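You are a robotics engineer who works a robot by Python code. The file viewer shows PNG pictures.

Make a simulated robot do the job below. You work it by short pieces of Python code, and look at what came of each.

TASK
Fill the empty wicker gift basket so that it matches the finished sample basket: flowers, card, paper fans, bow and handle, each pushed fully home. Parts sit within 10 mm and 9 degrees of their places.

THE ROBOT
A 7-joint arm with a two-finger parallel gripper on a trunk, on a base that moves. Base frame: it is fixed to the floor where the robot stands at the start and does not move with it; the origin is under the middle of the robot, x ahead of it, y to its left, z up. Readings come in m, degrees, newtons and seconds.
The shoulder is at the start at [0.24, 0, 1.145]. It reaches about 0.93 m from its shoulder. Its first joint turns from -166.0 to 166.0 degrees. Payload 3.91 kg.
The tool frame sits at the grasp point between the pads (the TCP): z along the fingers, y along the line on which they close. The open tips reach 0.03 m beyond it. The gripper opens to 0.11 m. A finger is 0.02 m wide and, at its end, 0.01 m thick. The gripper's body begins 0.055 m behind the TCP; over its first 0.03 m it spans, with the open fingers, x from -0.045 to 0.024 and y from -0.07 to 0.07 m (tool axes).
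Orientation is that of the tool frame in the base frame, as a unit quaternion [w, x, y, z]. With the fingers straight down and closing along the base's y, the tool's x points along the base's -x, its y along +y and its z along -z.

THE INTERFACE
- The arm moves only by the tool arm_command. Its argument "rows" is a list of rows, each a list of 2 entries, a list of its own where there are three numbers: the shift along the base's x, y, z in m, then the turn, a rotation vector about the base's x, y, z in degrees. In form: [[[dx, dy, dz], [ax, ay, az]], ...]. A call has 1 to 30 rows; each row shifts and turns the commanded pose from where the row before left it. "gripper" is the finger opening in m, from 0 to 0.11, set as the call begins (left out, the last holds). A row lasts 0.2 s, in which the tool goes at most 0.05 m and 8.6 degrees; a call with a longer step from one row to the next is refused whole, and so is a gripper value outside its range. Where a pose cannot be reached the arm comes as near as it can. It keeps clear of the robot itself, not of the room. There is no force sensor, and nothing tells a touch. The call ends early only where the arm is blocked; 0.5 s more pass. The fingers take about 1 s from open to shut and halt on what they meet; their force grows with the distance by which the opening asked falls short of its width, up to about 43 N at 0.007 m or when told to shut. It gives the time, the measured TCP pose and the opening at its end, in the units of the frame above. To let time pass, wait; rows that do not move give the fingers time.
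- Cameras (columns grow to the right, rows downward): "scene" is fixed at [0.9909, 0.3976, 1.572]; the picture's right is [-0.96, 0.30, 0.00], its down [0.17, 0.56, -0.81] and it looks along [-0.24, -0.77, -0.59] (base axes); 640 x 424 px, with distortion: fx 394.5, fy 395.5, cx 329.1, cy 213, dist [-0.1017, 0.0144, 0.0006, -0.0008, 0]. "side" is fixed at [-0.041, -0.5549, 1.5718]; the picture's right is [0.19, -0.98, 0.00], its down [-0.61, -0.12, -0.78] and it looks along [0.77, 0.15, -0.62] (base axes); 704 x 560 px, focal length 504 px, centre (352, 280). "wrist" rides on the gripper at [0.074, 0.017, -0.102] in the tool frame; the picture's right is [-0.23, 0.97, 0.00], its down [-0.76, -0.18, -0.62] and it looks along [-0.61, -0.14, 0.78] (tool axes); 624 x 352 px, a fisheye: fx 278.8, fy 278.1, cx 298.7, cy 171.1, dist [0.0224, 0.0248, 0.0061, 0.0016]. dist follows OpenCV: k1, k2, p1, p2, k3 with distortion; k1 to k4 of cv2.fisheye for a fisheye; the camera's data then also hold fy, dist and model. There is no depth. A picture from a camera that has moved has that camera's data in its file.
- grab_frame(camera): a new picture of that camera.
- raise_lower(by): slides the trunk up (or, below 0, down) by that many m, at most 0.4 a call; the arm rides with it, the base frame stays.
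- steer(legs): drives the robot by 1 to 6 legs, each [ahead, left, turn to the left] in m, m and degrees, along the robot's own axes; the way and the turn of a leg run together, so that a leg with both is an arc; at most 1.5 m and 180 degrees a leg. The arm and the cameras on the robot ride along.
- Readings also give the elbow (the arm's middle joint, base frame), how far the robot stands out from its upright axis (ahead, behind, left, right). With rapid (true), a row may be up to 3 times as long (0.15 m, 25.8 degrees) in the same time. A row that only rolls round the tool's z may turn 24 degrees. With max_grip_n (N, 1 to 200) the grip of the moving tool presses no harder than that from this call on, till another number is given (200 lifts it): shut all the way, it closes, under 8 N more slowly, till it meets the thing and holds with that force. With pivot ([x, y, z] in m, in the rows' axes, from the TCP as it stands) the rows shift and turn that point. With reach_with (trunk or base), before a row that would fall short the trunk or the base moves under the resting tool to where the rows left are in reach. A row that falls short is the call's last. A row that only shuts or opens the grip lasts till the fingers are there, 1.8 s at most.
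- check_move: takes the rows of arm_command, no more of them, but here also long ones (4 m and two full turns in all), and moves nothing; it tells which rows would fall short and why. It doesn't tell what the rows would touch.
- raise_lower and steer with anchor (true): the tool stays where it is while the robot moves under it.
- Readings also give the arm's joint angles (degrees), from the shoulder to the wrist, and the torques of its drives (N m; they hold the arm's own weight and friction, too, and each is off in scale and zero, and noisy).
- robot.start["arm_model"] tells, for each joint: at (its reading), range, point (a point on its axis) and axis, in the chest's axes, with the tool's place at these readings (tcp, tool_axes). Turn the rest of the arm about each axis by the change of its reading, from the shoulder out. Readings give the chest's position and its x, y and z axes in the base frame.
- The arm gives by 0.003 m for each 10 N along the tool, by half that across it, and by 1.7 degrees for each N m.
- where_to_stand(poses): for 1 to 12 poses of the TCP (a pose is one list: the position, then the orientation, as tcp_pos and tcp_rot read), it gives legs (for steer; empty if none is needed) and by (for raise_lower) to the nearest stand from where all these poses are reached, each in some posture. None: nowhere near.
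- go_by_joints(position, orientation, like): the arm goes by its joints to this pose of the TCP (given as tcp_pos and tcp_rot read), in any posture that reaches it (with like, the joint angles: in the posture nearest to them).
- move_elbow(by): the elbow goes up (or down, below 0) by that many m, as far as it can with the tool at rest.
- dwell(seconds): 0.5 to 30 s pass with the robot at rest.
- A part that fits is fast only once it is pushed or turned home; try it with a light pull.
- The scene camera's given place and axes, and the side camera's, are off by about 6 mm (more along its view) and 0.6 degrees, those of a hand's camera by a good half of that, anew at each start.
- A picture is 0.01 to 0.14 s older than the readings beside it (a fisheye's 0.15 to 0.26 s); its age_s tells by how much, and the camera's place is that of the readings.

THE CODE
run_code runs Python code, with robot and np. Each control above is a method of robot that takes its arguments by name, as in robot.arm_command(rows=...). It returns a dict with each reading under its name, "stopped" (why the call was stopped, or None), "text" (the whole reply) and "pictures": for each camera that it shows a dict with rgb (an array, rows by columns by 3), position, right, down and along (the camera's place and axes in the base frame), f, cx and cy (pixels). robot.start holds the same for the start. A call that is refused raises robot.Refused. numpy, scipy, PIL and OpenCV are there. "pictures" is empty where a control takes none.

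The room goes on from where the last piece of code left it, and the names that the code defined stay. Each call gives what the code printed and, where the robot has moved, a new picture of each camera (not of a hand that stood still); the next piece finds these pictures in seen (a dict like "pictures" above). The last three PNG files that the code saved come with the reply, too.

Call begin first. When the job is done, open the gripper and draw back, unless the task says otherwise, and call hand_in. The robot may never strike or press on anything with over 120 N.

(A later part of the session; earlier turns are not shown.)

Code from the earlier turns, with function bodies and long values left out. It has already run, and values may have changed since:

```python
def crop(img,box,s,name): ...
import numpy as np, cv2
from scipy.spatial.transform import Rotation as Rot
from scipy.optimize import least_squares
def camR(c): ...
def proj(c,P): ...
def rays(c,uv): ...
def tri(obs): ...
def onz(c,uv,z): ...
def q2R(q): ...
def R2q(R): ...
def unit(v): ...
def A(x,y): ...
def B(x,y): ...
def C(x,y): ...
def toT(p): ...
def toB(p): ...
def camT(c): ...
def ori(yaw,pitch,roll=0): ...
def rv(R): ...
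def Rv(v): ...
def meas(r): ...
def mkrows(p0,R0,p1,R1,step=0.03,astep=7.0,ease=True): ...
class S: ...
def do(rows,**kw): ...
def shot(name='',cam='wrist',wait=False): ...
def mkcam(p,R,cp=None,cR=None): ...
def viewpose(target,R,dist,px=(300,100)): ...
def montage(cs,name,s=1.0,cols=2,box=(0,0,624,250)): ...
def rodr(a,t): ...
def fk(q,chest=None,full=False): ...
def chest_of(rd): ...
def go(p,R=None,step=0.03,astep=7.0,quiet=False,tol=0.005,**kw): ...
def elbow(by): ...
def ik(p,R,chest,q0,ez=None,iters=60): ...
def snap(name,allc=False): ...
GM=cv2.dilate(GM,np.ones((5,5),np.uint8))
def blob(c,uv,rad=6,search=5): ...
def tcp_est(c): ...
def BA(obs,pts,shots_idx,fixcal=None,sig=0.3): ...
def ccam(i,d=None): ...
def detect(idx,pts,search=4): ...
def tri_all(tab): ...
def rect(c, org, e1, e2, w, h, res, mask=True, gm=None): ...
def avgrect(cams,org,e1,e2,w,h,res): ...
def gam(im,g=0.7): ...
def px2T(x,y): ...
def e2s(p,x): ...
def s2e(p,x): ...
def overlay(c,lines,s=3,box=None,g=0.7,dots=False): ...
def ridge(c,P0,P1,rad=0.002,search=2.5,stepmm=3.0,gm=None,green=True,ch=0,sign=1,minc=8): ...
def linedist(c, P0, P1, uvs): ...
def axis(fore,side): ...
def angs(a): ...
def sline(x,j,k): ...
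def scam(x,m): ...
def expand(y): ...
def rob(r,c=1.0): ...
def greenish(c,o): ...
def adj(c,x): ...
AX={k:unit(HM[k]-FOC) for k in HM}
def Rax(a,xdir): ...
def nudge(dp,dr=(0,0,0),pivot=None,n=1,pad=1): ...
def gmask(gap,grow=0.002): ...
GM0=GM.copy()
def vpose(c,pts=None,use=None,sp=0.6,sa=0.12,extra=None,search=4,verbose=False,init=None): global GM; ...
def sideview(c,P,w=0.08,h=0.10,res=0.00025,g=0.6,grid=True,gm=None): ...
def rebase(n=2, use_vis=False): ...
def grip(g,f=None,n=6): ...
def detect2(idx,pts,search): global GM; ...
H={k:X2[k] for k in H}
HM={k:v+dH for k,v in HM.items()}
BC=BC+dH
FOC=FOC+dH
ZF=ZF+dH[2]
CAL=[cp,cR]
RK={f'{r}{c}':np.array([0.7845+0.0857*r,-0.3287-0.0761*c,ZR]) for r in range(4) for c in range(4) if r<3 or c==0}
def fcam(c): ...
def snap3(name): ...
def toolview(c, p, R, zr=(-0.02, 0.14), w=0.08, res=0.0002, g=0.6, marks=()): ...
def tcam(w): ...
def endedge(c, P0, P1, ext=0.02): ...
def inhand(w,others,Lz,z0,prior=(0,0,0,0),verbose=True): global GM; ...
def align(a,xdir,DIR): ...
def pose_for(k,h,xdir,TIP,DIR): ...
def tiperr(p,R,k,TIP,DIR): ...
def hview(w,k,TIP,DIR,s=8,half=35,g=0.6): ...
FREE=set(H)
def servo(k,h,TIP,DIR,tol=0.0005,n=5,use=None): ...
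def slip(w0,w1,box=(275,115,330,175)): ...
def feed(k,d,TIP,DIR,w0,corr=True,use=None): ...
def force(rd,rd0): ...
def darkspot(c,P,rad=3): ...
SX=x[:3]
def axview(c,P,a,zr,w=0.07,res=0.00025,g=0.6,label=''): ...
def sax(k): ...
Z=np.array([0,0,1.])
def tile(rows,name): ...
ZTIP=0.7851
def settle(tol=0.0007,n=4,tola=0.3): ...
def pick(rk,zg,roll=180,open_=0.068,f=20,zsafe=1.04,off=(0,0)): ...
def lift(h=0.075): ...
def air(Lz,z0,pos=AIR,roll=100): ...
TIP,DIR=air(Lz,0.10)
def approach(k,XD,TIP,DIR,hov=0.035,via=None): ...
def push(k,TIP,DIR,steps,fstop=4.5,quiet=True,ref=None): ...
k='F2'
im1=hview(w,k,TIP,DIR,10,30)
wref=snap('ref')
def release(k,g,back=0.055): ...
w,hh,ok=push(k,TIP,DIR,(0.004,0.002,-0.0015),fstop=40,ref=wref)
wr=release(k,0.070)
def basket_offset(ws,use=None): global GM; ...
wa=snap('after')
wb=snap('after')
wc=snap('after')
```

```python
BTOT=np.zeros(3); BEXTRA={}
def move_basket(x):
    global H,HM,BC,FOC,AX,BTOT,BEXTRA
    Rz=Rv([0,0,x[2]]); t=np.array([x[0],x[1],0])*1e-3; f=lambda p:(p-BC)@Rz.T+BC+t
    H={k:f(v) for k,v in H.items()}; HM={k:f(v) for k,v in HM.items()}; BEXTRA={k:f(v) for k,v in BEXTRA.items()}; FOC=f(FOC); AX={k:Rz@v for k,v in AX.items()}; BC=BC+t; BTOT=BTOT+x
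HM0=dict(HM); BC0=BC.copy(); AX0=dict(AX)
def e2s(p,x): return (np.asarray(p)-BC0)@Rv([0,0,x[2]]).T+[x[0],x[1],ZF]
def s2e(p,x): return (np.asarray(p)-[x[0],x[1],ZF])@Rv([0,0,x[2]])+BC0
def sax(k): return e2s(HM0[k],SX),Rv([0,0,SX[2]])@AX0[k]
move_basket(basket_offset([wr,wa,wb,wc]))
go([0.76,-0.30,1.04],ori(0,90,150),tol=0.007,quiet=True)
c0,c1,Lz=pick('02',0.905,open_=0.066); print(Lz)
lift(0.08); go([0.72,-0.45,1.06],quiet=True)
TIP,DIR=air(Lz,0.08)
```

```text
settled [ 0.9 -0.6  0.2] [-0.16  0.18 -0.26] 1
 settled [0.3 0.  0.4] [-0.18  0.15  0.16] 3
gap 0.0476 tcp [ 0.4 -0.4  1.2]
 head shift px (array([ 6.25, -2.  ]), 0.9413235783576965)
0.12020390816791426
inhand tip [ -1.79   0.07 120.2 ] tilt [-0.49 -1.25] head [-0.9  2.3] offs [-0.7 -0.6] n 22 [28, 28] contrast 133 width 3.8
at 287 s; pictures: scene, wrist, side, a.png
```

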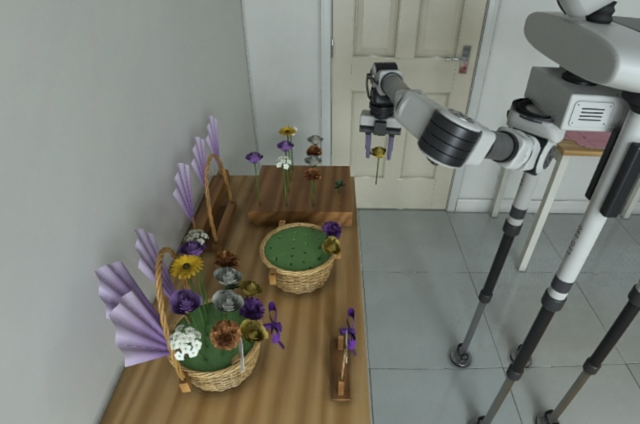

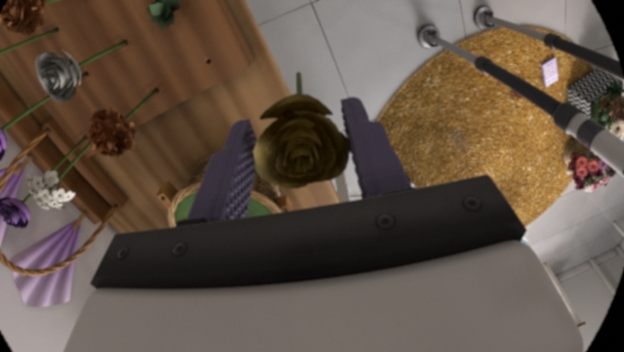

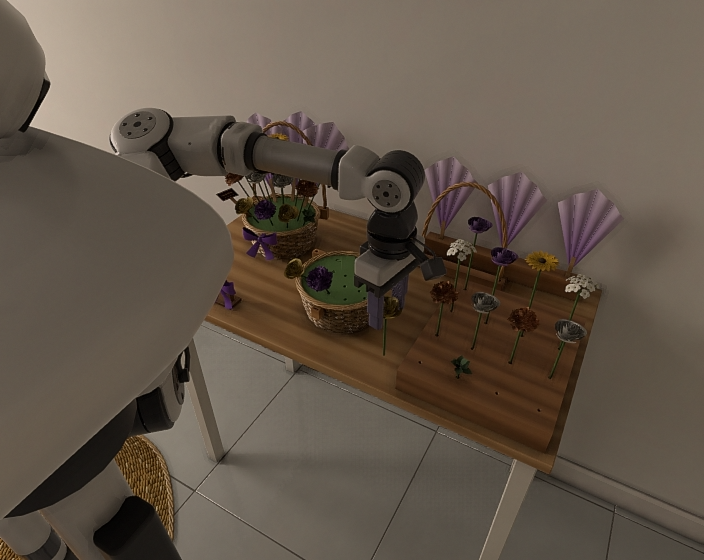

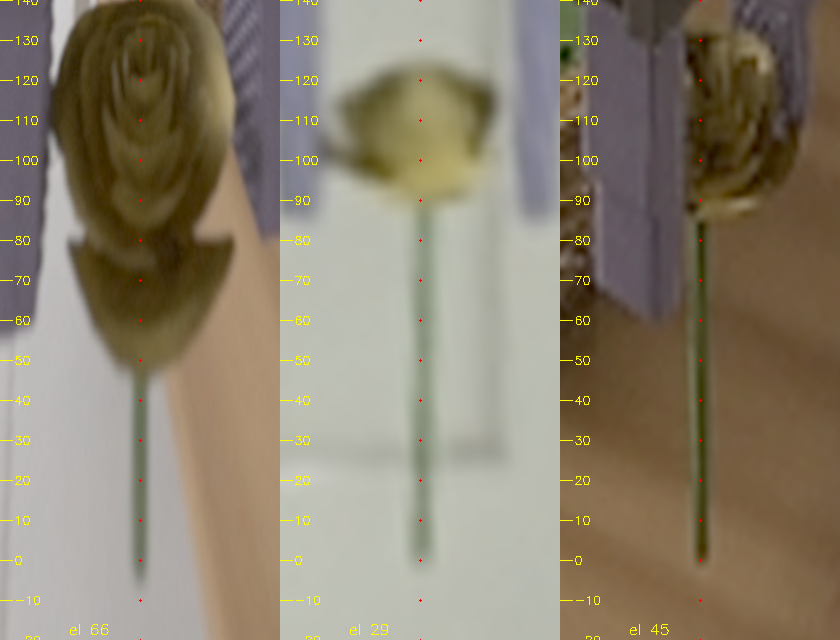

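```python
def topview(c,P,a,yaw=0,label='',w=0.075,res=0.00028):
    Rm=Rot.align_vectors([a],[[0,0,1]])[0].as_matrix()@Rv([0,0,yaw])
    im,ok=rect(c,P,Rm@[0,-1,0],Rm@[-1,0,0],w,w,res); im=gam(im,0.55).copy()
    d=unit(P-c['position']); cv2.putText(im,'%s el %d'%(label,np.degrees(np.arcsin(-d@a))),(4,im.shape[0]-6),0,0.5,(255,255,0),1); return im
def best(P,a,idx):
    out=[]
    for i in idx:
        c=ccam(i); uv=proj(c,P)[0]
        if 25<uv[0]<600 and 20<uv[1]<300 and not GM0[int(uv[1])-12:int(uv[1])+12,int(uv[0])-12:int(uv[0])+12].any():
            d=P-c['position']; out.append((-unit(d)@a-np.linalg.norm(d)*0.8,i))
    return [i for s,i in sorted(out)[::-1]]
old=[s['i'] for s in S.shots[:60] if s['cam']=='wrist']
r1=[];r2=[]
for k_,L in (('F1',0.076),('F3',0.076),('F2',0.072),('F4',0.05),('M2',0.135),('M3',0.135)):
    P,a=sax(k_); P=P+a*L; i=best(P,a,old)[0]; r1.append(topview(ccam(i),P,a,SX[2],'S%s %d'%(k_,i)))
for k_,L in (('00',0.063),('02',0.063),('03',0.059),('01',0.037),('11',0.122),('13',0.122)):
    P=RK[k_]+Z*L; i=best(P,Z,old)[0]; r2.append(topview(ccam(i),P,Z,0,'R%s %d'%(k_,i)))
tile([r1,r2],'a.png')
```

```text
at 287 s; pictures: a.png
```

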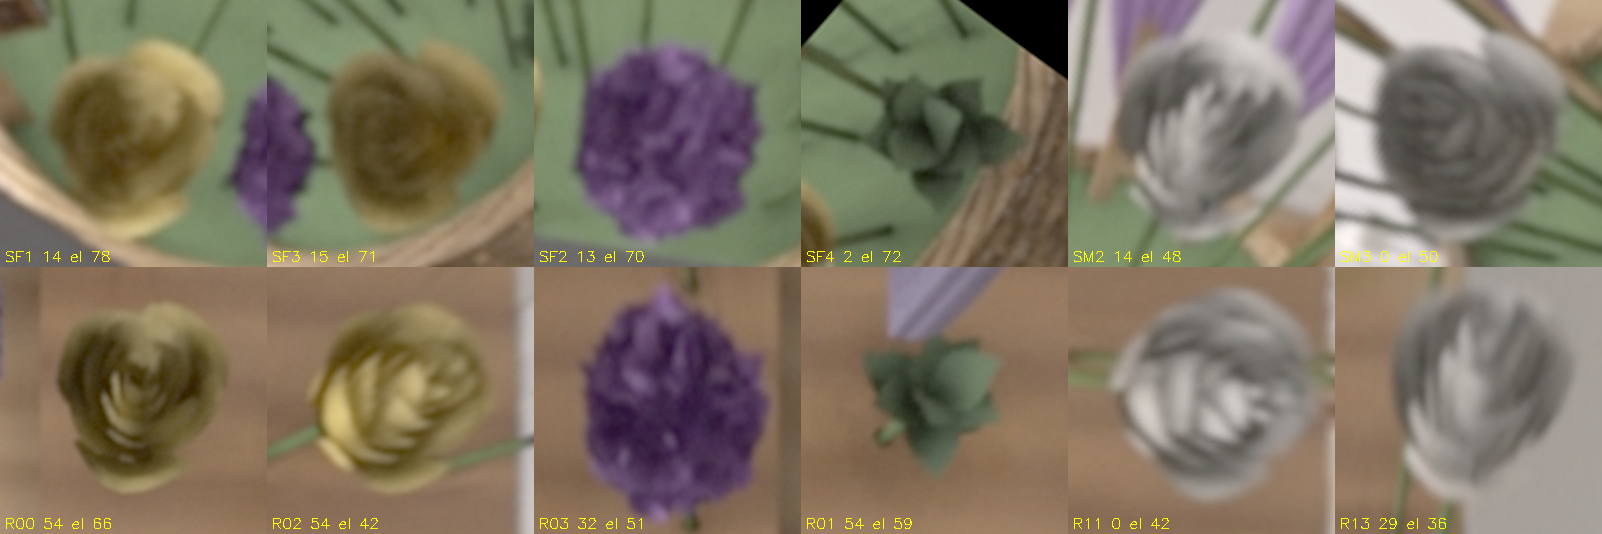

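```python
def Rmin(a):
    v=np.cross(Z,a); s=np.linalg.norm(v)
    return np.eye(3) if s<1e-9 else Rot.from_rotvec(v/s*np.arctan2(s,a[2])).as_matrix()
def Rk(k,th): return Rmin(AX[k])@ori(0,90,-th)
def xd(k,th): return Rk(k,th)[:,0]
def theta_of(k,R): x=Rmin(AX[k]).T@R[:,0]; return np.degrees(np.arctan2(x[1],x[0]))%360
for k_ in ('F1','F2'): print(k_,theta_of(k_,Rax(AX[k_],[0,-1,0])))
def push(k,TIP,DIR,steps,fstop=4.5,ref=None):
    import io,contextlib
    prev=ref or S.wprev
    for d in steps:
        with contextlib.redirect_stdout(io.StringIO()): w,hh,sl=feed(k,d,TIP,DIR,S.w0)
        F=force(w['rd'],prev['rd']); p,R=w['ref']; lat=tiperr(p,R,k,TIP,DIR)[1]; lag=hh-S.hc
        print('  cmd %.1f h %.1f dF %.1f'%(S.hc*1e3,hh*1e3,-F@AX[k]),np.round((F@R)[:2],1),'lat',np.round(lat@R*1e3,1)[:2],'slip',sl,'nh',w['nh'])
        if ref is None: prev=w
        S.wprev=w
        if -F@AX[k]>fstop or np.abs(sl).max()>4 or (ref is None and lag>0.003): return w,hh,False
    return w,hh,True
def insert(k,TIP,DIR,depth=0.037):
    S.wprev=S.w0
    w,hh,ok=push(k,TIP,DIR,(0.007,0.005,0.007,0.008,0.007))
    if not ok: print('RESISTANCE'); return w,False
    w,hh,ok=push(k,TIP,DIR,(S.hc+depth-0.003,))
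    if not ok: print('RESISTANCE'); return w,False
    ref=w
    w,hh,ok=push(k,TIP,DIR,(0.004,0.002,0.0015,0.0015),fstop=5,ref=ref)
    print(' home at %.1f'%(hh*1e3),'stopped by force',not ok)
    if S.hc<hh-0.002: w,_,_=push(k,TIP,DIR,(S.hc-hh+0.0012,),fstop=50,ref=ref)
    return w,(not ok) and hh<-(depth-0.003)
k='F3'
w=approach(k,xd(k,235),TIP,DIR); im1=hview(w,k,TIP,DIR,10,30)
w,ok=insert(k,TIP,DIR); print(ok)
tile([[im1,hview(w,k,TIP,DIR,10,30)]],'a.png')
```

```text
F1 266.672638930383
F2 269.9904782599466
at [ 0.7787 -0.1712  1.0254] err [ 2.2 -1.2 -0.5] [0.06 0.03 0.21] gap 0.0476 q [-54.3, 108.4, 88.5, 128.6, 102.2, 87.8, 49.2] elb [0.56 0.11 1.26]
 h 35.6 lat [ 0.48 -0.68] ang [0.01 0.04] nh 6
 h 10.1 lat [-0.51  0.39] ang [-0.02  0.  ] nh 4
 h 12.3 lat [-0.3   1.17] ang [0.   0.02] nh 4
 h 12.0 lat [-0.35  0.55] ang [0.04 0.04] nh 4
 h 5.5 lat [0.2  0.54] ang [ 0.02 -0.04] nh 4
 h 4.8 lat [ 0.3  -0.92] ang [-0.    0.05] nh 3
 h 4.7 lat [-0.04  0.31] ang [0.04 0.08] nh 3
  cmd -2.3 h -1.2 dF -1.8 [-0.4  0.8] lat [0.7 0.5] slip [0. 0.] nh 5
  cmd -7.3 h -4.2 dF 4.9 [0.8 0.7] lat [0.2 0. ] slip [0. 0.] nh 5
RESISTANCE
False
at 301 s; pictures: scene, wrist, side, a.png
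```

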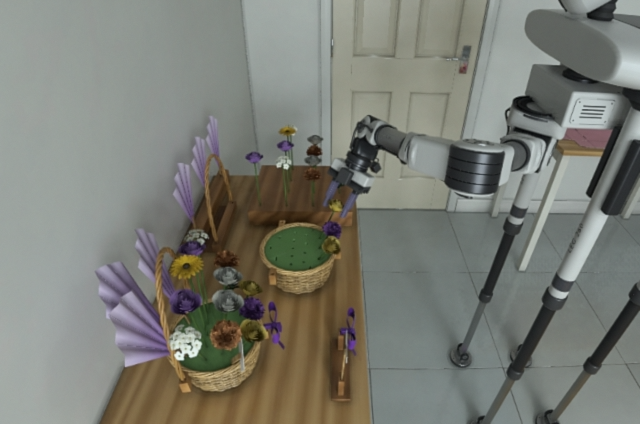

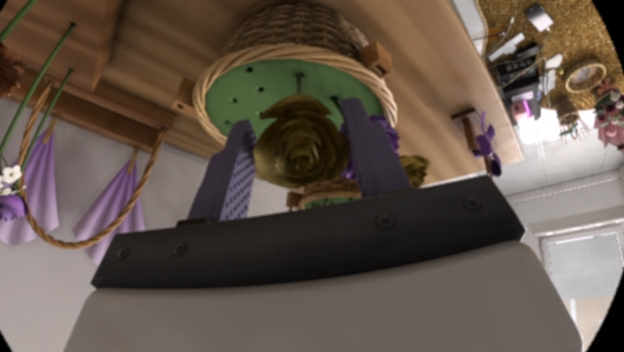

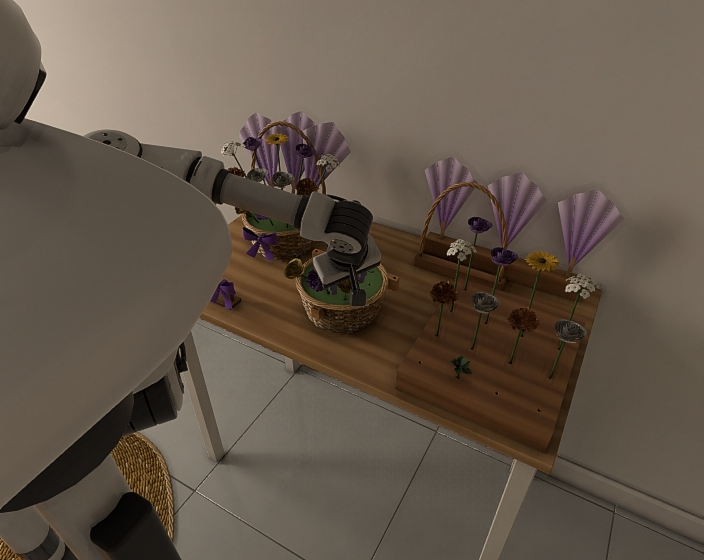

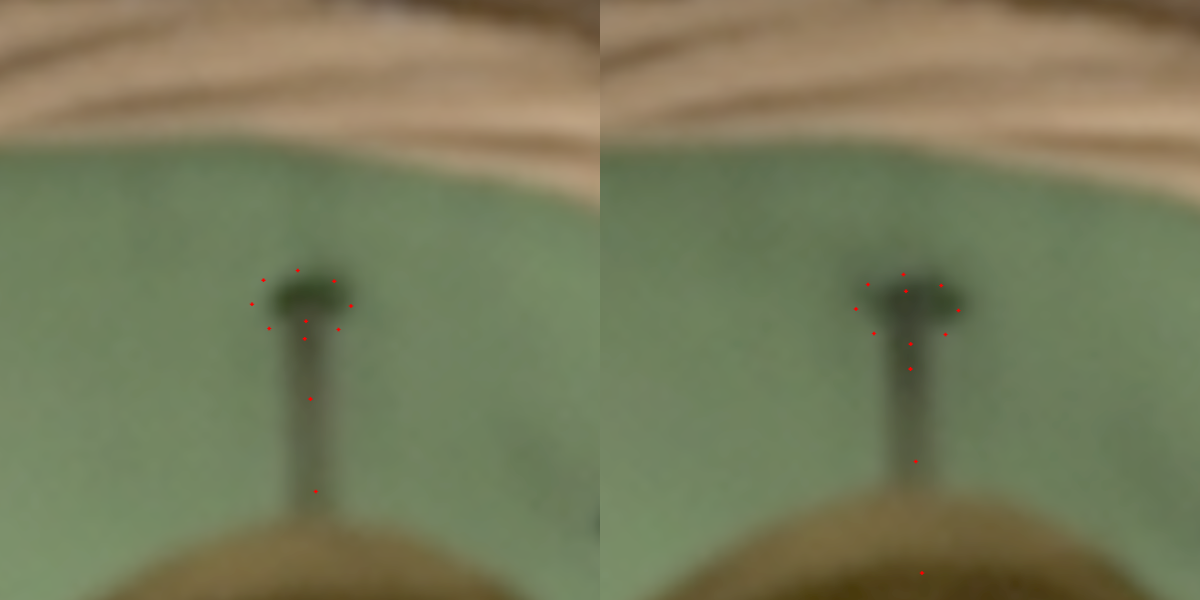

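```python
def retry(k,TIP,DIR,off):
    nudge(AX[k]*(0.001-S.hc),n=3)
    T2=TIP-np.array([off[0],off[1],0])*1e-3
    w,hh,lat=servo(k,0.001,T2,DIR,tol=0.00045,n=6); S.hc=hh; S.lat=np.zeros(3); S.wprev=w
    w,hh,ok=push(k,T2,DIR,(0.004,0.005)); return w,ok,T2
w,ok,T2=retry(k,TIP,DIR,(0,0.9)); print(ok)
tile([[hview(w,k,TIP,DIR,10,30)]],'a.png')
```

```text
h 2.5 lat [ 1.62 -0.68] ang [ 0.03 -0.12] nh 5
 h -0.7 lat [-0.5   0.01] ang [-0.08 -0.24] nh 6
 h 1.9 lat [-0.2  -0.34] ang [ 0.03 -0.08] nh 5
  cmd -2.1 h -2.9 dF -2.0 [-0.3  1.2] lat [-0.8 -0.3] slip [0. 0.] nh 5
  cmd -7.1 h -8.0 dF 1.4 [1.1 0.7] lat [-0.2 -0.9] slip [0. 0.] nh 4
True
at 307 s; pictures: scene, wrist, side, a.png
```

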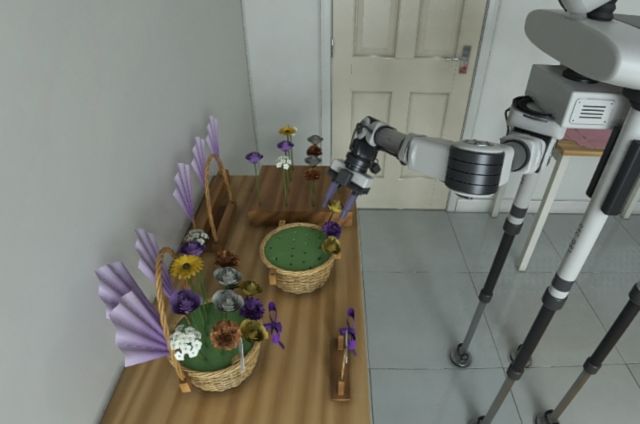

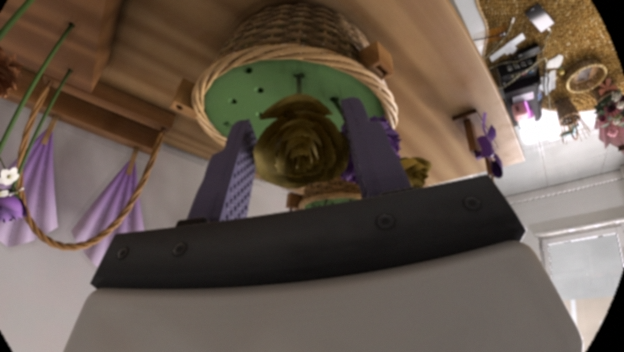

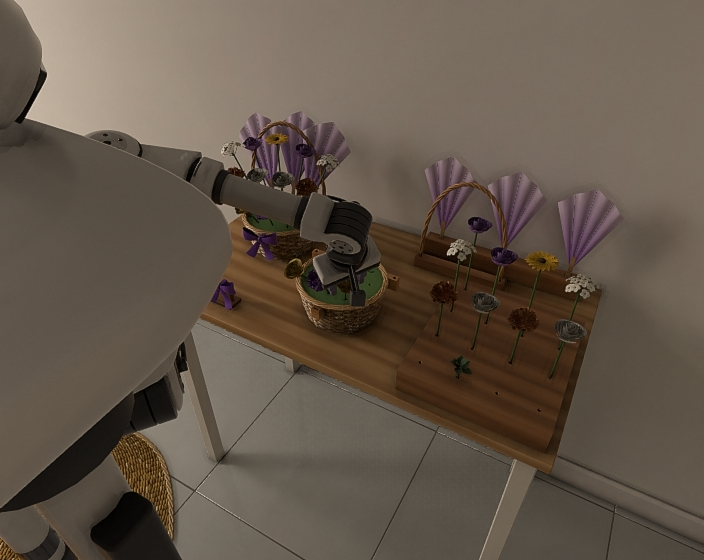

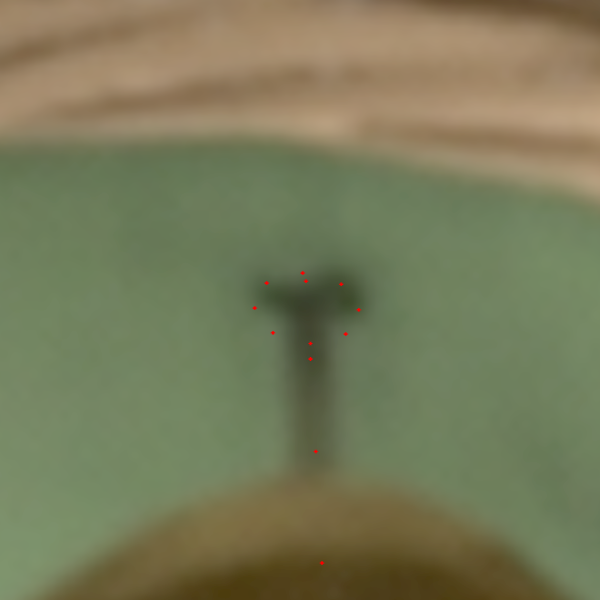

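```python
def finish(k,TIP,DIR,depth=0.037):
    steps=[]; rem=S.hc+depth-0.003
    n=int(np.ceil(rem/0.009)); w,hh,ok=push(k,TIP,DIR,[rem/n]*n)
    if not ok: print('RESISTANCE'); return w,False
    ref=w
    w,hh,ok=push(k,TIP,DIR,(0.004,0.002,0.0015,0.0015),fstop=5,ref=ref)
    print(' home at %.1f'%(hh*1e3),'stopped by force',not ok)
    if S.hc<hh-0.002: w,_,_=push(k,TIP,DIR,(S.hc-hh+0.0012,),fstop=50,ref=ref)
    return w,(not ok) and hh<-(depth-0.003)
w,ok=finish(k,T2,DIR); print(ok, theta_of(k,S.R))
PADC=np.array([0,0.0019,0])
def gpose(k,D,th): R=Rk(k,th); return HM[k]+AX[k]*D-R@PADC,R
DK={'F1':0.119-0.0373,'F2':0.1205-0.037,'F3':0.1202-0.037}
PHI={'F1':86.7,'F2':90.0,'F3':theta_of(k,S.R)-180}
assert ok
grip(0.064,n=5); FREE.discard(k)
def twirl(k,th0,th1,g,f=15):
    D=DK[k]
    go(*gpose(k,D,th0),step=0.012,quiet=True,tol=0.007); settle(0.0009,3,0.5)
    grip(0.0,f,n=7); c0=snap('tw')
    go(S.p+AX[k]*0.003,quiet=True,tol=0.007)
    go(*gpose(k,D+0.003,th1),astep=5,quiet=True,tol=0.007)
    c=snap('tw'); go(S.p-AX[k]*0.005,quiet=True,tol=0.007); c1=snap('tw'); go(S.p+AX[k]*0.001,quiet=True,tol=0.007)
    PHI[k]+=theta_of(k,tcp_est(c1)[1])-theta_of(k,tcp_est(c0)[1])
    print(' slip',slip(c0,c1),'F',round(-force(c1['rd'],c['rd'])@AX[k],1),'phi',round(PHI[k],1))
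    grip(g,n=5); c2=snap('tw'); return c0,c1,c2
cs=twirl('F3',270+PHI['F3']/2,270-PHI['F3']/2,0.064)
montage(cs,'a.png',2.2,cols=3,box=(200,30,420,220))
```

```text
cmd -16.1 h -15.7 dF -1.2 [-0.4  1.4] lat [ 0.5 -0.6] slip [ 0.   -0.25] nh 4
  cmd -25.0 h -23.6 dF 1.3 [-0.3  2.1] lat [ 0.2 -0.7] slip [ 0.   -0.25] nh 3
  cmd -34.0 h -32.7 dF 0.4 [-0.1 -0.5] lat [ 0.  -0.6] slip [ 0.   -0.25] nh 2
  cmd -38.0 h -35.7 dF -1.7 [-0.5 -1. ] lat [ 0.2 -0.5] slip [ 0.   -0.25] nh 3
  cmd -40.0 h -36.2 dF 2.8 [ 0.4 -1.5] lat [ 0.1 -0.5] slip [ 0.   -0.25] nh 3
  cmd -41.5 h -36.5 dF 4.8 [ 0.4 -1.9] lat [ 0.3 -0.6] slip [ 0.   -0.25] nh 3
  cmd -43.0 h -36.6 dF 9.0 [ 0.9 -2.9] lat [-0.1 -0.6] slip [ 0.   -0.25] nh 2
 home at -36.6 stopped by force True
  cmd -37.8 h -36.2 dF -0.6 [1.  0.5] lat [ 0.2 -0.4] slip [ 0.   -0.25] nh 3
True 234.9945094492108
gap 0.0637 tcp [-2.1  2.6 -1.4]
 settled [-0.  1. -0.] [-0.12 -0.16 -0.15] 2
gap 0.054 tcp [-0.3  1.4  0.8]
 slip (array([0.75, 0.25]), 0.5547538995742798) F 2.7 phi 0.3
gap 0.0641 tcp [0.3 1.1 0.8]
at 335 s; pictures: scene, wrist, side, a.png
```

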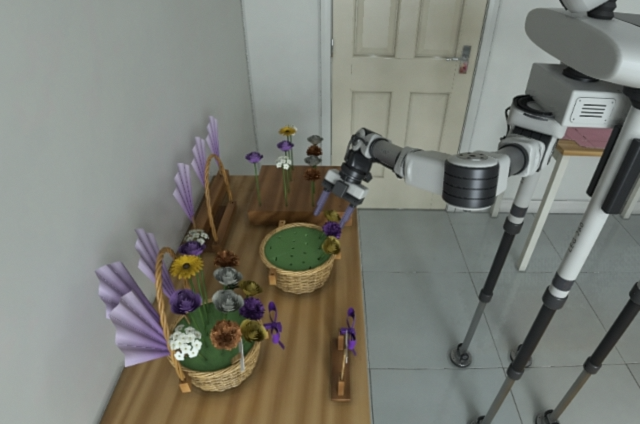

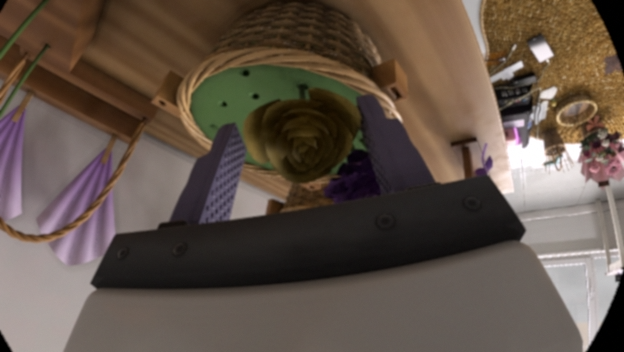

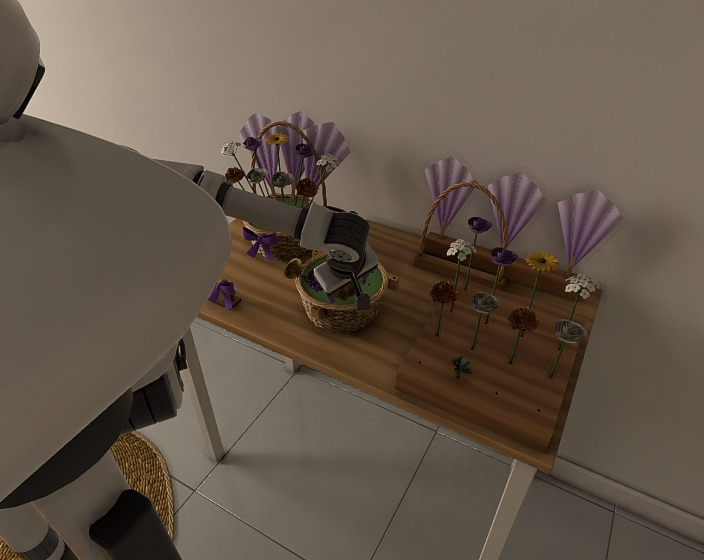

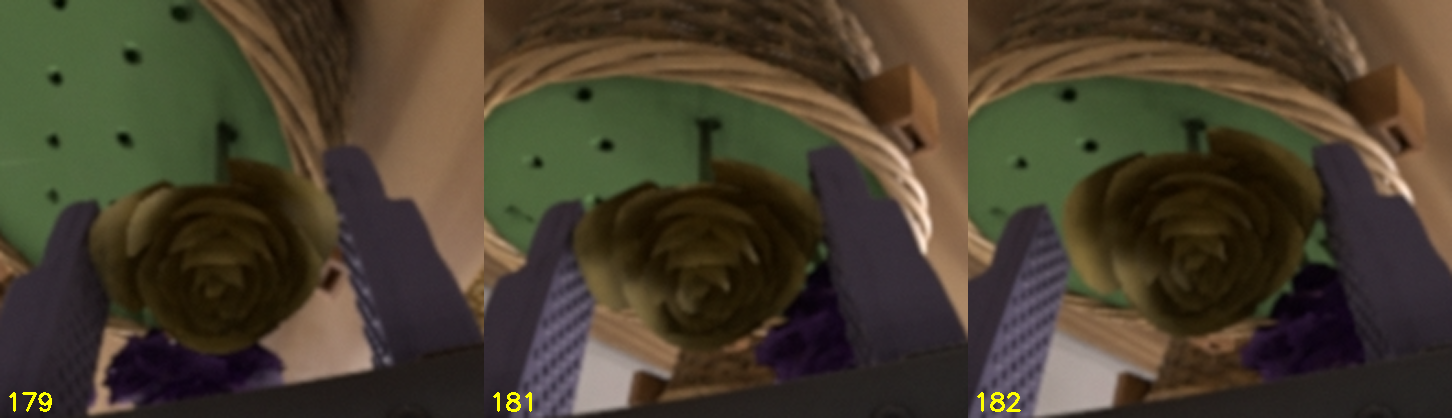

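```python
grip(0.071,n=3)
go(S.p+AX['F3']*0.05,step=0.012,quiet=True,tol=0.007)
ims=[]
for k,g in (('F2',0.073),('F1',0.071)):
    d=PHI[k]/2
    go(*gpose(k,DK[k]+0.055,270+d/2),gripper=g,quiet=True,tol=0.007); settle(0.001,2,0.5)
    ims+=twirl(k,270+d/2,270-d/2,g)[::2]
    d=PHI[k]; ims+=twirl(k,270+d/2,270-d/2,g)[::2]
    go(S.p+AX[k]*0.055,step=0.012,quiet=True,tol=0.007)
montage(ims,'a.png',1.8,cols=4,box=(200,30,420,220))
go([0.80,-0.09,1.02],ori(0,75,0),quiet=True,tol=0.007); w=snap('chk'); vpose(w,use=FREE,verbose=True)
r3=[topview(ccam(w),HM[k_]+AX[k_]*L,AX[k_],0,k_) for k_,L in (('F1',0.076),('F3',0.076),('F2',0.072))]
tile([r1[:3],r3],'b.png')
```

```text
gap 0.0708 tcp [0.3 1.1 0.8]
 settled [ 0.9  0.7 -0.7] [ 0.24  0.36 -0.05] 0
 settled [-0.4 -0.3  0.1] [-0.21 -0.12 -0.1 ] 1
gap 0.0566 tcp [ 0.4 -0.6  0.2]
 slip (array([0., 0.]), 0.7212738990783691) F 0.7 phi 45.1
gap 0.0728 tcp [-0.1  1.6  1. ]
 settled [-0.  -0.2  0.3] [ 0.02 -0.19  0.24] 1
gap 0.0552 tcp [ 0.7 -0.6  0.7]
 slip (array([ 0.5 , -0.25]), 0.41154852509498596) F 2.6 phi 0.1
gap 0.0732 tcp [ 1.2 -0.8  0.5]
 settled [ 0.  -0.2  0.1] [ 0.02 -0.14  0.06] 1
 settled [0.8 0.1 0.9] [ 0.04 -0.02  0.03] 0
gap 0.0481 tcp [ 1.3 -0.4  1.3]
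 slip (array([ -7.75, -12.  ]), 0.3743201494216919) F 3.5 phi 43.8
gap 0.0714 tcp [0.2 1.  0.9]
 settled [0.7 0.8 1.8] [-0.2   0.08 -0.  ] 0
gap 0.0544 tcp [0.2 2.  2.7]
 slip (array([ 0.5 , -0.75]), 0.1931515783071518) F 6.5 phi 0.1
gap 0.0711 tcp [ 1.4 -0.8  1.7]
holes ['M1', 'M2', 'M3', 'F4'] corr [-1.83 -0.31 -0.57 -0.    0.22 -0.33] rms 0.32
at 409 s; pictures: scene, wrist, side, a.png, b.png
```

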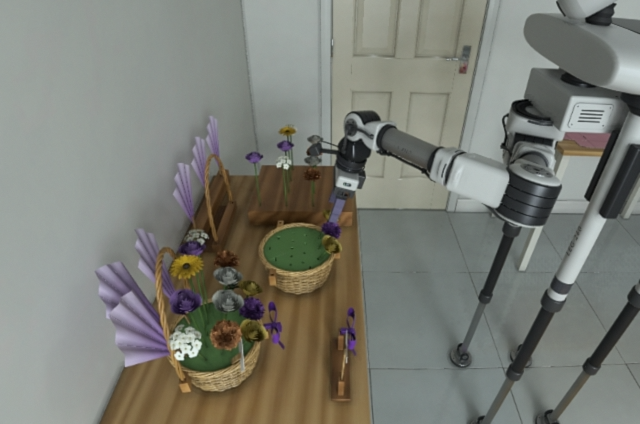

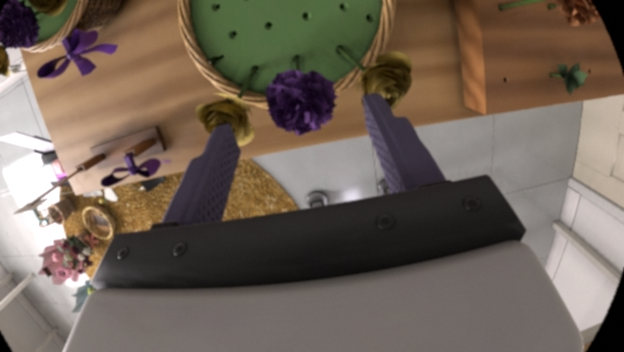

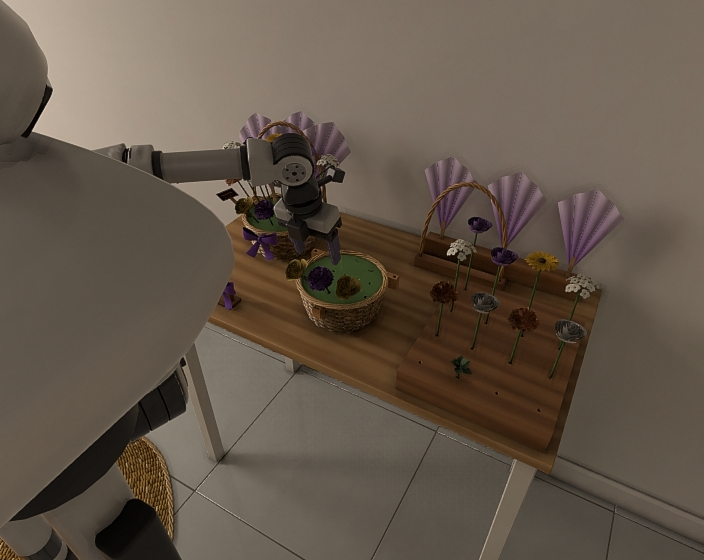

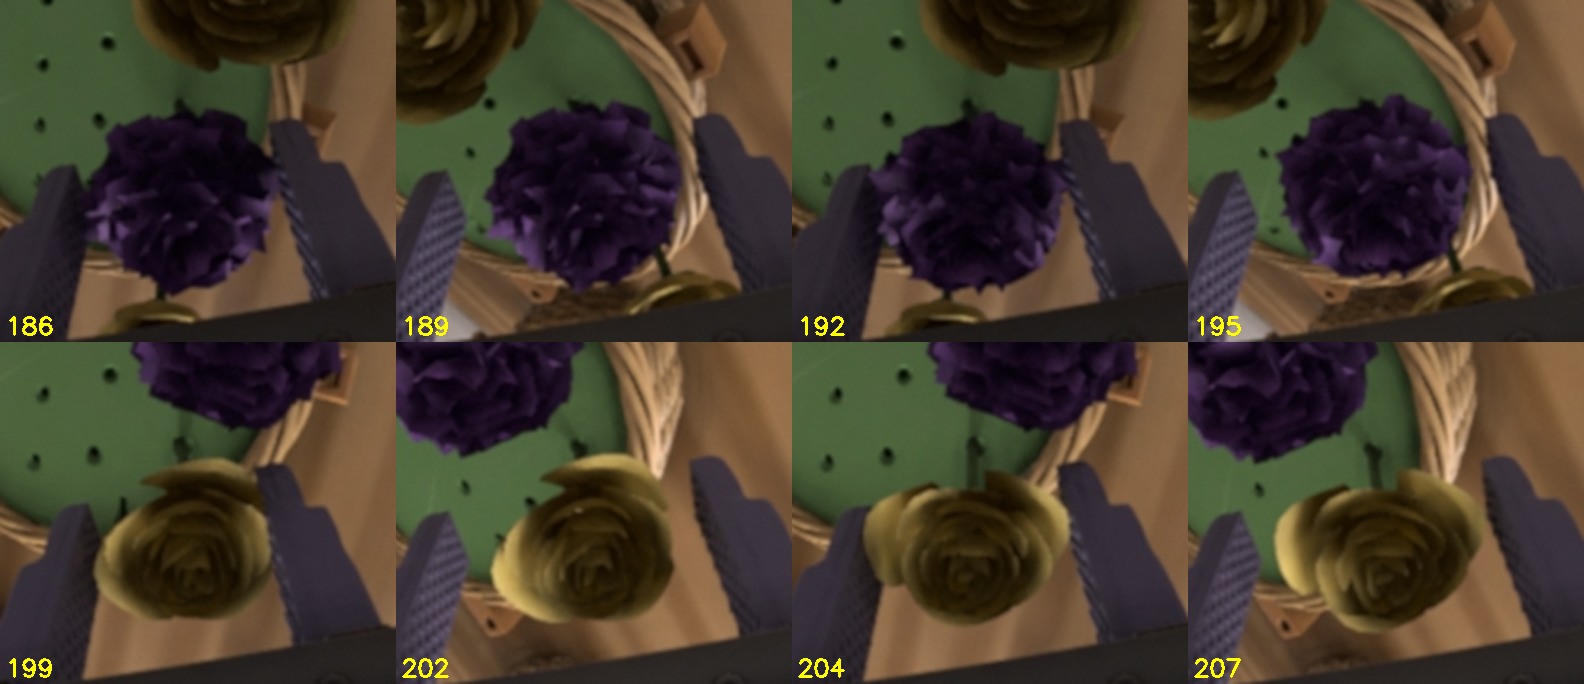

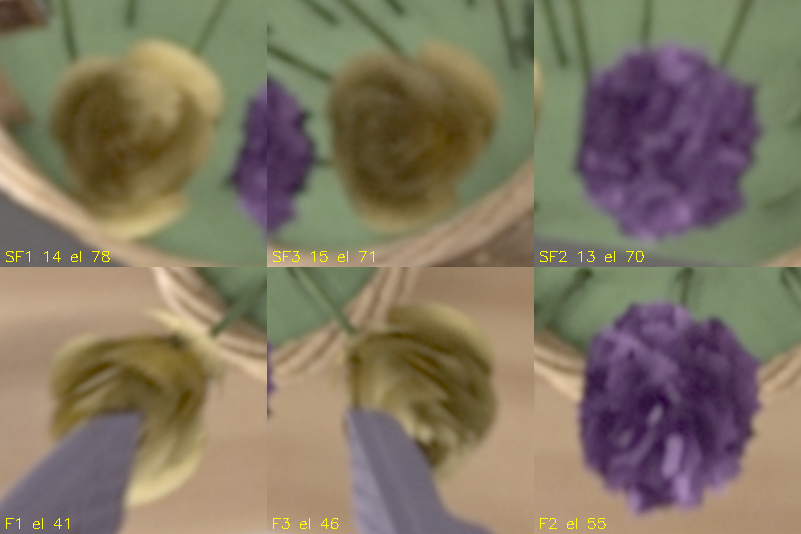

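```python
grip(0.11,n=4)
go([0.79,-0.09,1.01],ori(0,35,0),quiet=True,tol=0.007); wa=snap('chk')
go([0.88,-0.11,1.02],ori(0,70,0),quiet=True,tol=0.007); wb=snap('chk')
go([0.89,-0.11,1.02],ori(0,85,60),quiet=True,tol=0.007); wc=snap('chk')
x=basket_offset([wa,wb,wc]); print(x,[np.round(basket_offset([q]),1) for q in (wa,wb,wc)]); move_basket(x); print(BTOT)
vpose(wa,use=FREE,verbose=True)
r3=[topview(ccam(wa),HM[k_]+AX[k_]*L,AX[k_],0,k_) for k_,L in (('F1',0.076),('F3',0.076),('F2',0.072))]
tile([r1[:3],r3],'b.png')
```

```text
gap 0.1103 tcp [0.9 0.9 0.6]
[1.5379 1.2257 1.1253] [array([2.1, 1.2, 1.2]), array([1. , 0.9, 1.1]), array([1.6, 1.5, 1.1])]
[3.1102 0.7492 1.0162]
holes ['T1', 'T2', 'T3', 'T4', 'T5', 'M1', 'M2', 'M3', 'M4', 'F4'] corr [-0.34  0.08 -0.4  -0.04  0.12 -0.05] rms 0.28
at 418 s; pictures: scene, wrist, side, b.png
```

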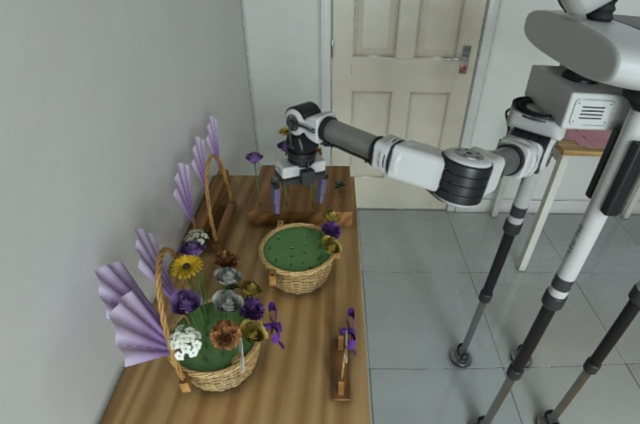

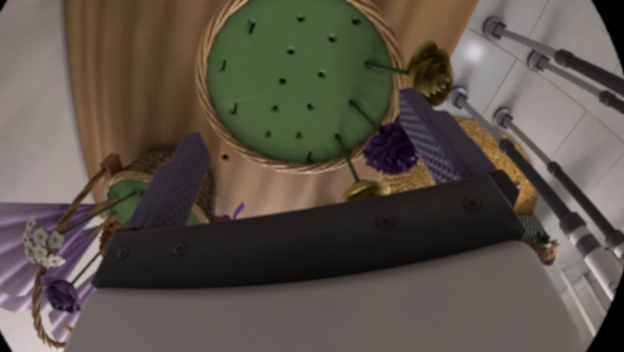

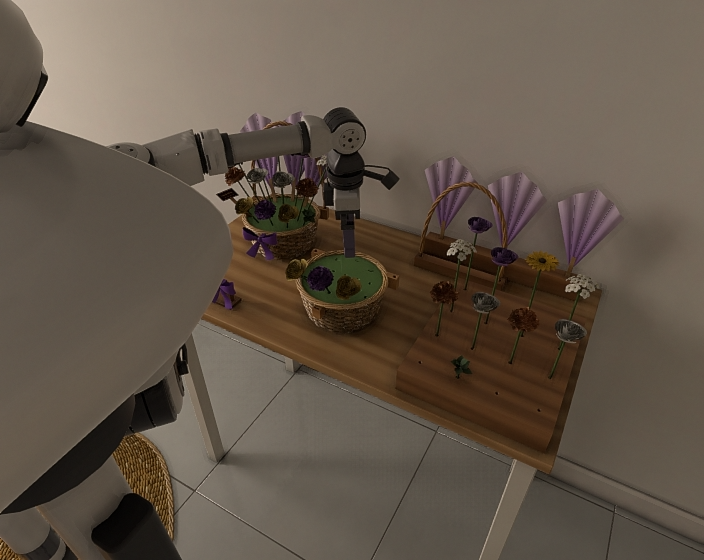

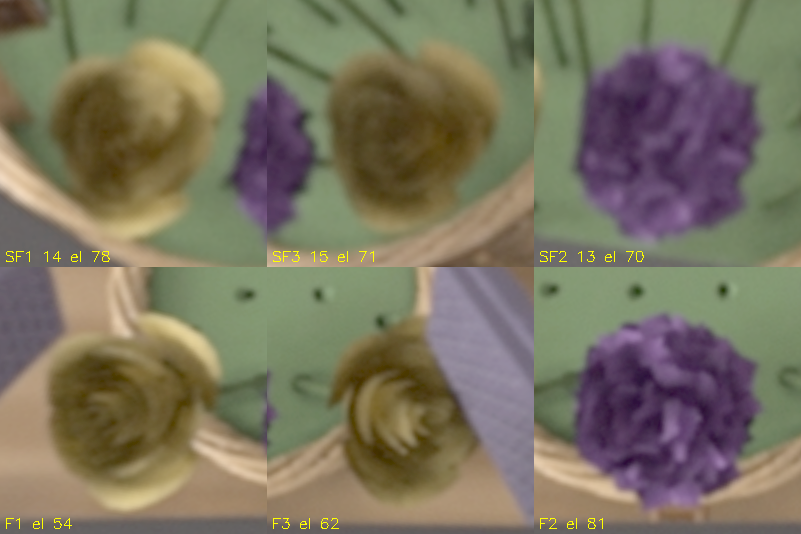

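```python
def boxes(g):
    B_=[((-0.045,0.024),(-0.07,0.07),(-0.085,-0.055)),((-0.05,0.04),(-0.07,0.07),(-0.135,-0.085)),((-0.05,0.05),(-0.05,0.05),(-0.27,-0.135)),((0.05,0.115),(-0.008,0.045),(-0.15,-0.085))]
    for s in(-1,1):
        for t,zr in((0.010,(0.005,0.03)),(0.016,(-0.04,0.008)),(0.022,(-0.056,-0.04))):
            a,b=sorted((s*g/2+0.0019,s*(g/2+t)+0.0019)); B_.append(((-0.0105,0.0105),(a,b),zr))
    return np.array(B_)
def clear(p,R,g,obs):
    B_=boxes(g); best=(9,None,None)
    for n,P in obs.items():
        X=(P-p)@R; d=np.maximum(np.maximum(B_[None,:,:,0]-X[:,None,:],X[:,None,:]-B_[None,:,:,1]),0); d=np.linalg.norm(d,axis=2)
        if d.min()<best[0]: best=(d.min(),n,int(d.min(0).argmin()))
    return round(best[0]*1e3,1),best[1],best[2]
# head profiles: (height above the rack, radius)
PROF={'gold':[(41,5),(48,20),(56,28),(66,27),(73,12)],'pom':[(42,20),(52,28),(64,26),(74,18),(80,6)],'green':[(22,5),(28,24),(38,22),(50,10)],
'brown':[(98,20),(108,27),(119,25),(129,17),(134,6)],'grey':[(101,5),(108,20),(117,28),(127,27),(134,12)],'white':[(140,5),(146,29),(160,27),(170,17),(176,6)],
'purple':[(157,5),(164,19),(174,27),(183,22),(190,8)],'yellow':[(177,5),(185,28),(192,28),(194,6)]}
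KIND={'00':'gold','01':'green','02':'gold','03':'pom','10':'brown','11':'grey','12':'brown','13':'grey','20':'white','21':'purple','22':'yellow','23':'white','30':'purple',
'F1':'gold','F2':'pom','F3':'gold','F4':'green','M1':'brown','M2':'grey','M3':'grey','M4':'brown','T1':'white','T2':'purple','T3':'yellow','T4':'purple','T5':'white'}
def cloud(kind,P,a,dz=0):
    pr=np.array(PROF[kind],float); hs=np.arange(pr[0,0],pr[-1,0]+0.1,3); rs=np.interp(hs,pr[:,0],pr[:,1]); t=np.arange(0,6.28,0.2)
    pts=[np.c_[r*np.cos(t),r*np.sin(t),np.full(len(t),h+dz)] for h,r in zip(hs,rs)]+[np.c_[np.zeros(30),np.zeros(30),np.linspace(0,pr[-1,0]+dz,30)]]
    return np.vstack(pts)*1e-3@Rmin(a).T+P
def sagged(k):
    a=AX[k]; h=np.array([a[0],a[1],0])
    return a if np.linalg.norm(h)<0.05 else unit(a+unit(np.cross(np.cross(Z,a),a))*np.tan(np.radians(1.8)))
INRACK={'01','10','11','12','13','20','21','22','23','30'}
def obs_rack(ex=()): return {k:cloud(KIND[k],RK[k],Z) for k in INRACK if k not in ex}
def obs_basket(ks): return {k:cloud(KIND[k],HM[k],sagged(k),13.3) for k in ks}
ZG={'green':0.882,'brown':0.960,'grey':0.966,'white':1.0,'purple':1.019,'yellow':1.036}
plan=[('01','F4'),('10','M1'),('11','M2'),('13','M3'),('12','M4'),('20','T1'),('21','T2'),('22','T3'),('30','T4'),('23','T5')]
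placed=['F1','F2','F3']; gone=[]
for rk,k in plan:
    zg=ZG[KIND[k]]; D=zg-ZTIP-0.037; gone.append(rk); out=[]
    for th in range(0,360,15):
        R=ori(0,90,-th); g=0.06 if KIND[k]=='green' else 0.070
        a=clear(np.array([*RK[rk][:2],zg])-R@PADC,R,g,obs_rack(gone)) if len(gone)<10 else (99,)
        b=clear(*gpose(k,D,th),g,obs_basket(placed))
        out.append('%d:%d/%d'%(th,a[0],b[0]))
    print(rk,k,' '.join(out)); placed.append(k)
```

```text
01 F4 0:0/0 15:0/0 30:0/0 45:0/0 60:0/0 75:0/0 90:0/5 105:0/14 120:0/22 135:0/26 150:1/18 165:6/10 180:10/0 195:4/0 210:1/0 225:0/0 240:0/0 255:0/0 270:0/5 285:0/14 300:0/22 315:0/26 330:0/18 345:0/10
10 M1 0:0/33 15:0/40 30:3/36 45:15/29 60:10/24 75:4/21 90:4/19 105:4/18 120:3/18 135:7/19 150:4/22 165:0/27 180:0/33 195:0/40 210:3/36 225:7/29 240:3/24 255:4/21 270:4/19 285:4/18 300:9/18 315:15/19 330:4/22 345:0/27
11 M2 0:2/0 15:2/0 30:7/0 45:14/10 60:1/18 75:0/18 90:1/19 105:0/19 120:0/19 135:1/9 150:7/0 165:2/0 180:2/0 195:2/0 210:7/0 225:1/10 240:0/18 255:0/18 270:0/19 285:0/19 300:1/19 315:14/9 330:7/0 345:2/0
13 M3 0:2/0 15:1/0 30:7/0 45:17/8 60:10/19 75:5/19 90:5/19 105:5/18 120:9/18 135:13/15 150:7/5 165:2/0 180:2/0 195:1/0 210:7/0 225:13/8 240:9/19 255:5/19 270:5/19 285:3/18 300:11/18 315:14/15 330:7/5 345:2/0
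12 M4 0:15/0 15:15/0 30:15/0 45:8/0 60:0/9 75:0/18 90:0/18 105:0/20 120:0/21 135:0/12 150:1/1 165:8/0 180:12/0 195:9/0 210:1/0 225:0/0 240:0/9 255:0/18 270:0/18 285:0/20 300:0/21 315:8/12 330:13/1 345:17/0
20 T1 0:0/34 15:0/39 30:4/31 45:17/24 60:13/17 75:7/11 90:8/9 105:7/9 120:13/9 135:17/13 150:5/20 165:0/27 180:0/34 195:0/39 210:4/31 225:17/24 240:13/17 255:7/11 270:8/9 285:7/9 300:13/9 315:17/13 330:5/20 345:0/27
21 T2 0:0/0 15:0/0 30:3/0 45:15/7 60:27/18 75:37/26 90:46/27 105:37/26 120:27/20 135:15/9 150:4/0 165:0/0 180:0/0 195:0/0 210:3/0 225:15/7 240:27/18 255:37/26 270:46/27 285:37/26 300:27/20 315:15/9 330:4/0 345:0/0
22 T3 0:10/5 15:9/5 30:12/8 45:20/17 60:30/29 75:39/38 90:48/43 105:39/40 120:30/30 135:20/19 150:12/9 165:9/4 180:10/5 195:9/5 210:12/8 225:20/17 240:30/29 255:39/38 270:48/43 285:39/40 300:30/30 315:20/19 330:12/9 345:9/4
30 T4 0:159/0 15:156/0 30:161/0 45:172/12 60:186/24 75:188/27 90:175/27 105:162/26 120:155/25 135:155/14 150:162/2 165:164/0 180:161/0 195:166/0 210:173/0 225:157/12 240:149/24 255:148/27 270:143/27 285:149/26 300:164/25 315:165/14 330:165/2 345:165/0
23 T5 0:99/0 15:99/0 30:99/0 45:99/5 60:99/10 75:99/9 90:99/9 105:99/10 120:99/16 135:99/6 150:99/0 165:99/0 180:99/0 195:99/0 210:99/0 225:99/5 240:99/10 255:99/9 270:99/9 285:99/10 300:99/16 315:99/6 330:99/0 345:99/0
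at 418 s; pictures: none, as the robot has not moved
```

```python
def pick(rk,zg,th,open_=0.070,f=20,zsafe=1.04,hov=0.06):
    R=ori(0,90,-th); P=np.array([*RK[rk][:2],zg])-R@PADC
    go([P[0],P[1],max(zsafe,zg+hov)],R,gripper=open_,quiet=True,tol=0.007)
    if zsafe>zg+hov+0.005: go(P+[0,0,hov],step=0.02,quiet=True,tol=0.007)
    settle(0.001,2)
    go(P,step=0.012,quiet=True); c0=settle()
    grip(0.0,f,n=7); c1=snap('grip'); print(' head shift px',slip(c0,c1),'q',c1['rd']['joint angles'])
    zt=(tcp_est(c0)[0][2]+tcp_est(c1)[0][2])/2
    INRACK.discard(rk); S.pk=(c0,c1)
    return c0,c1,zt-ZTIP
go([0.80,-0.25,1.05],ori(0,90,140),tol=0.007,quiet=True)
go([0.775,-0.33,1.05],ori(0,90,193),tol=0.007,quiet=True)
c0,c1,Lz=pick('01',ZG['green'],167,open_=0.060,f=15); print(Lz)
montage([c0,c1],'b.png',3,cols=2,box=(200,30,420,220))
lift(0.10); go([0.72,-0.36,1.04],quiet=True)
TIP,DIR=air(Lz,0.07,pos=[0.68,-0.30,1.04],roll=130)
```

```text
settled [ 0.5 -0.1  0.4] [-0.08  0.04 -0.02] 1
 settled [-0.5  0.8  0. ] [-0.47  0.2  -0.02] 3
gap 0.044 tcp [0.2 0.3 0.7]
 head shift px (array([ 1.5, -2. ]), 0.9528932571411133) q [-19.8, 88.5, 95.4, 99.0, 92.1, 84.5, 114.3]
0.09695817981578614
inhand tip [-2.44  3.26 96.96] tilt [-1.55  0.56] head [-0.4  2.5] offs [-0.4 -1. ] n 13 [18, 18] contrast 73 width 3.5
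at 447 s; pictures: scene, wrist, side, b.png, a.png
```

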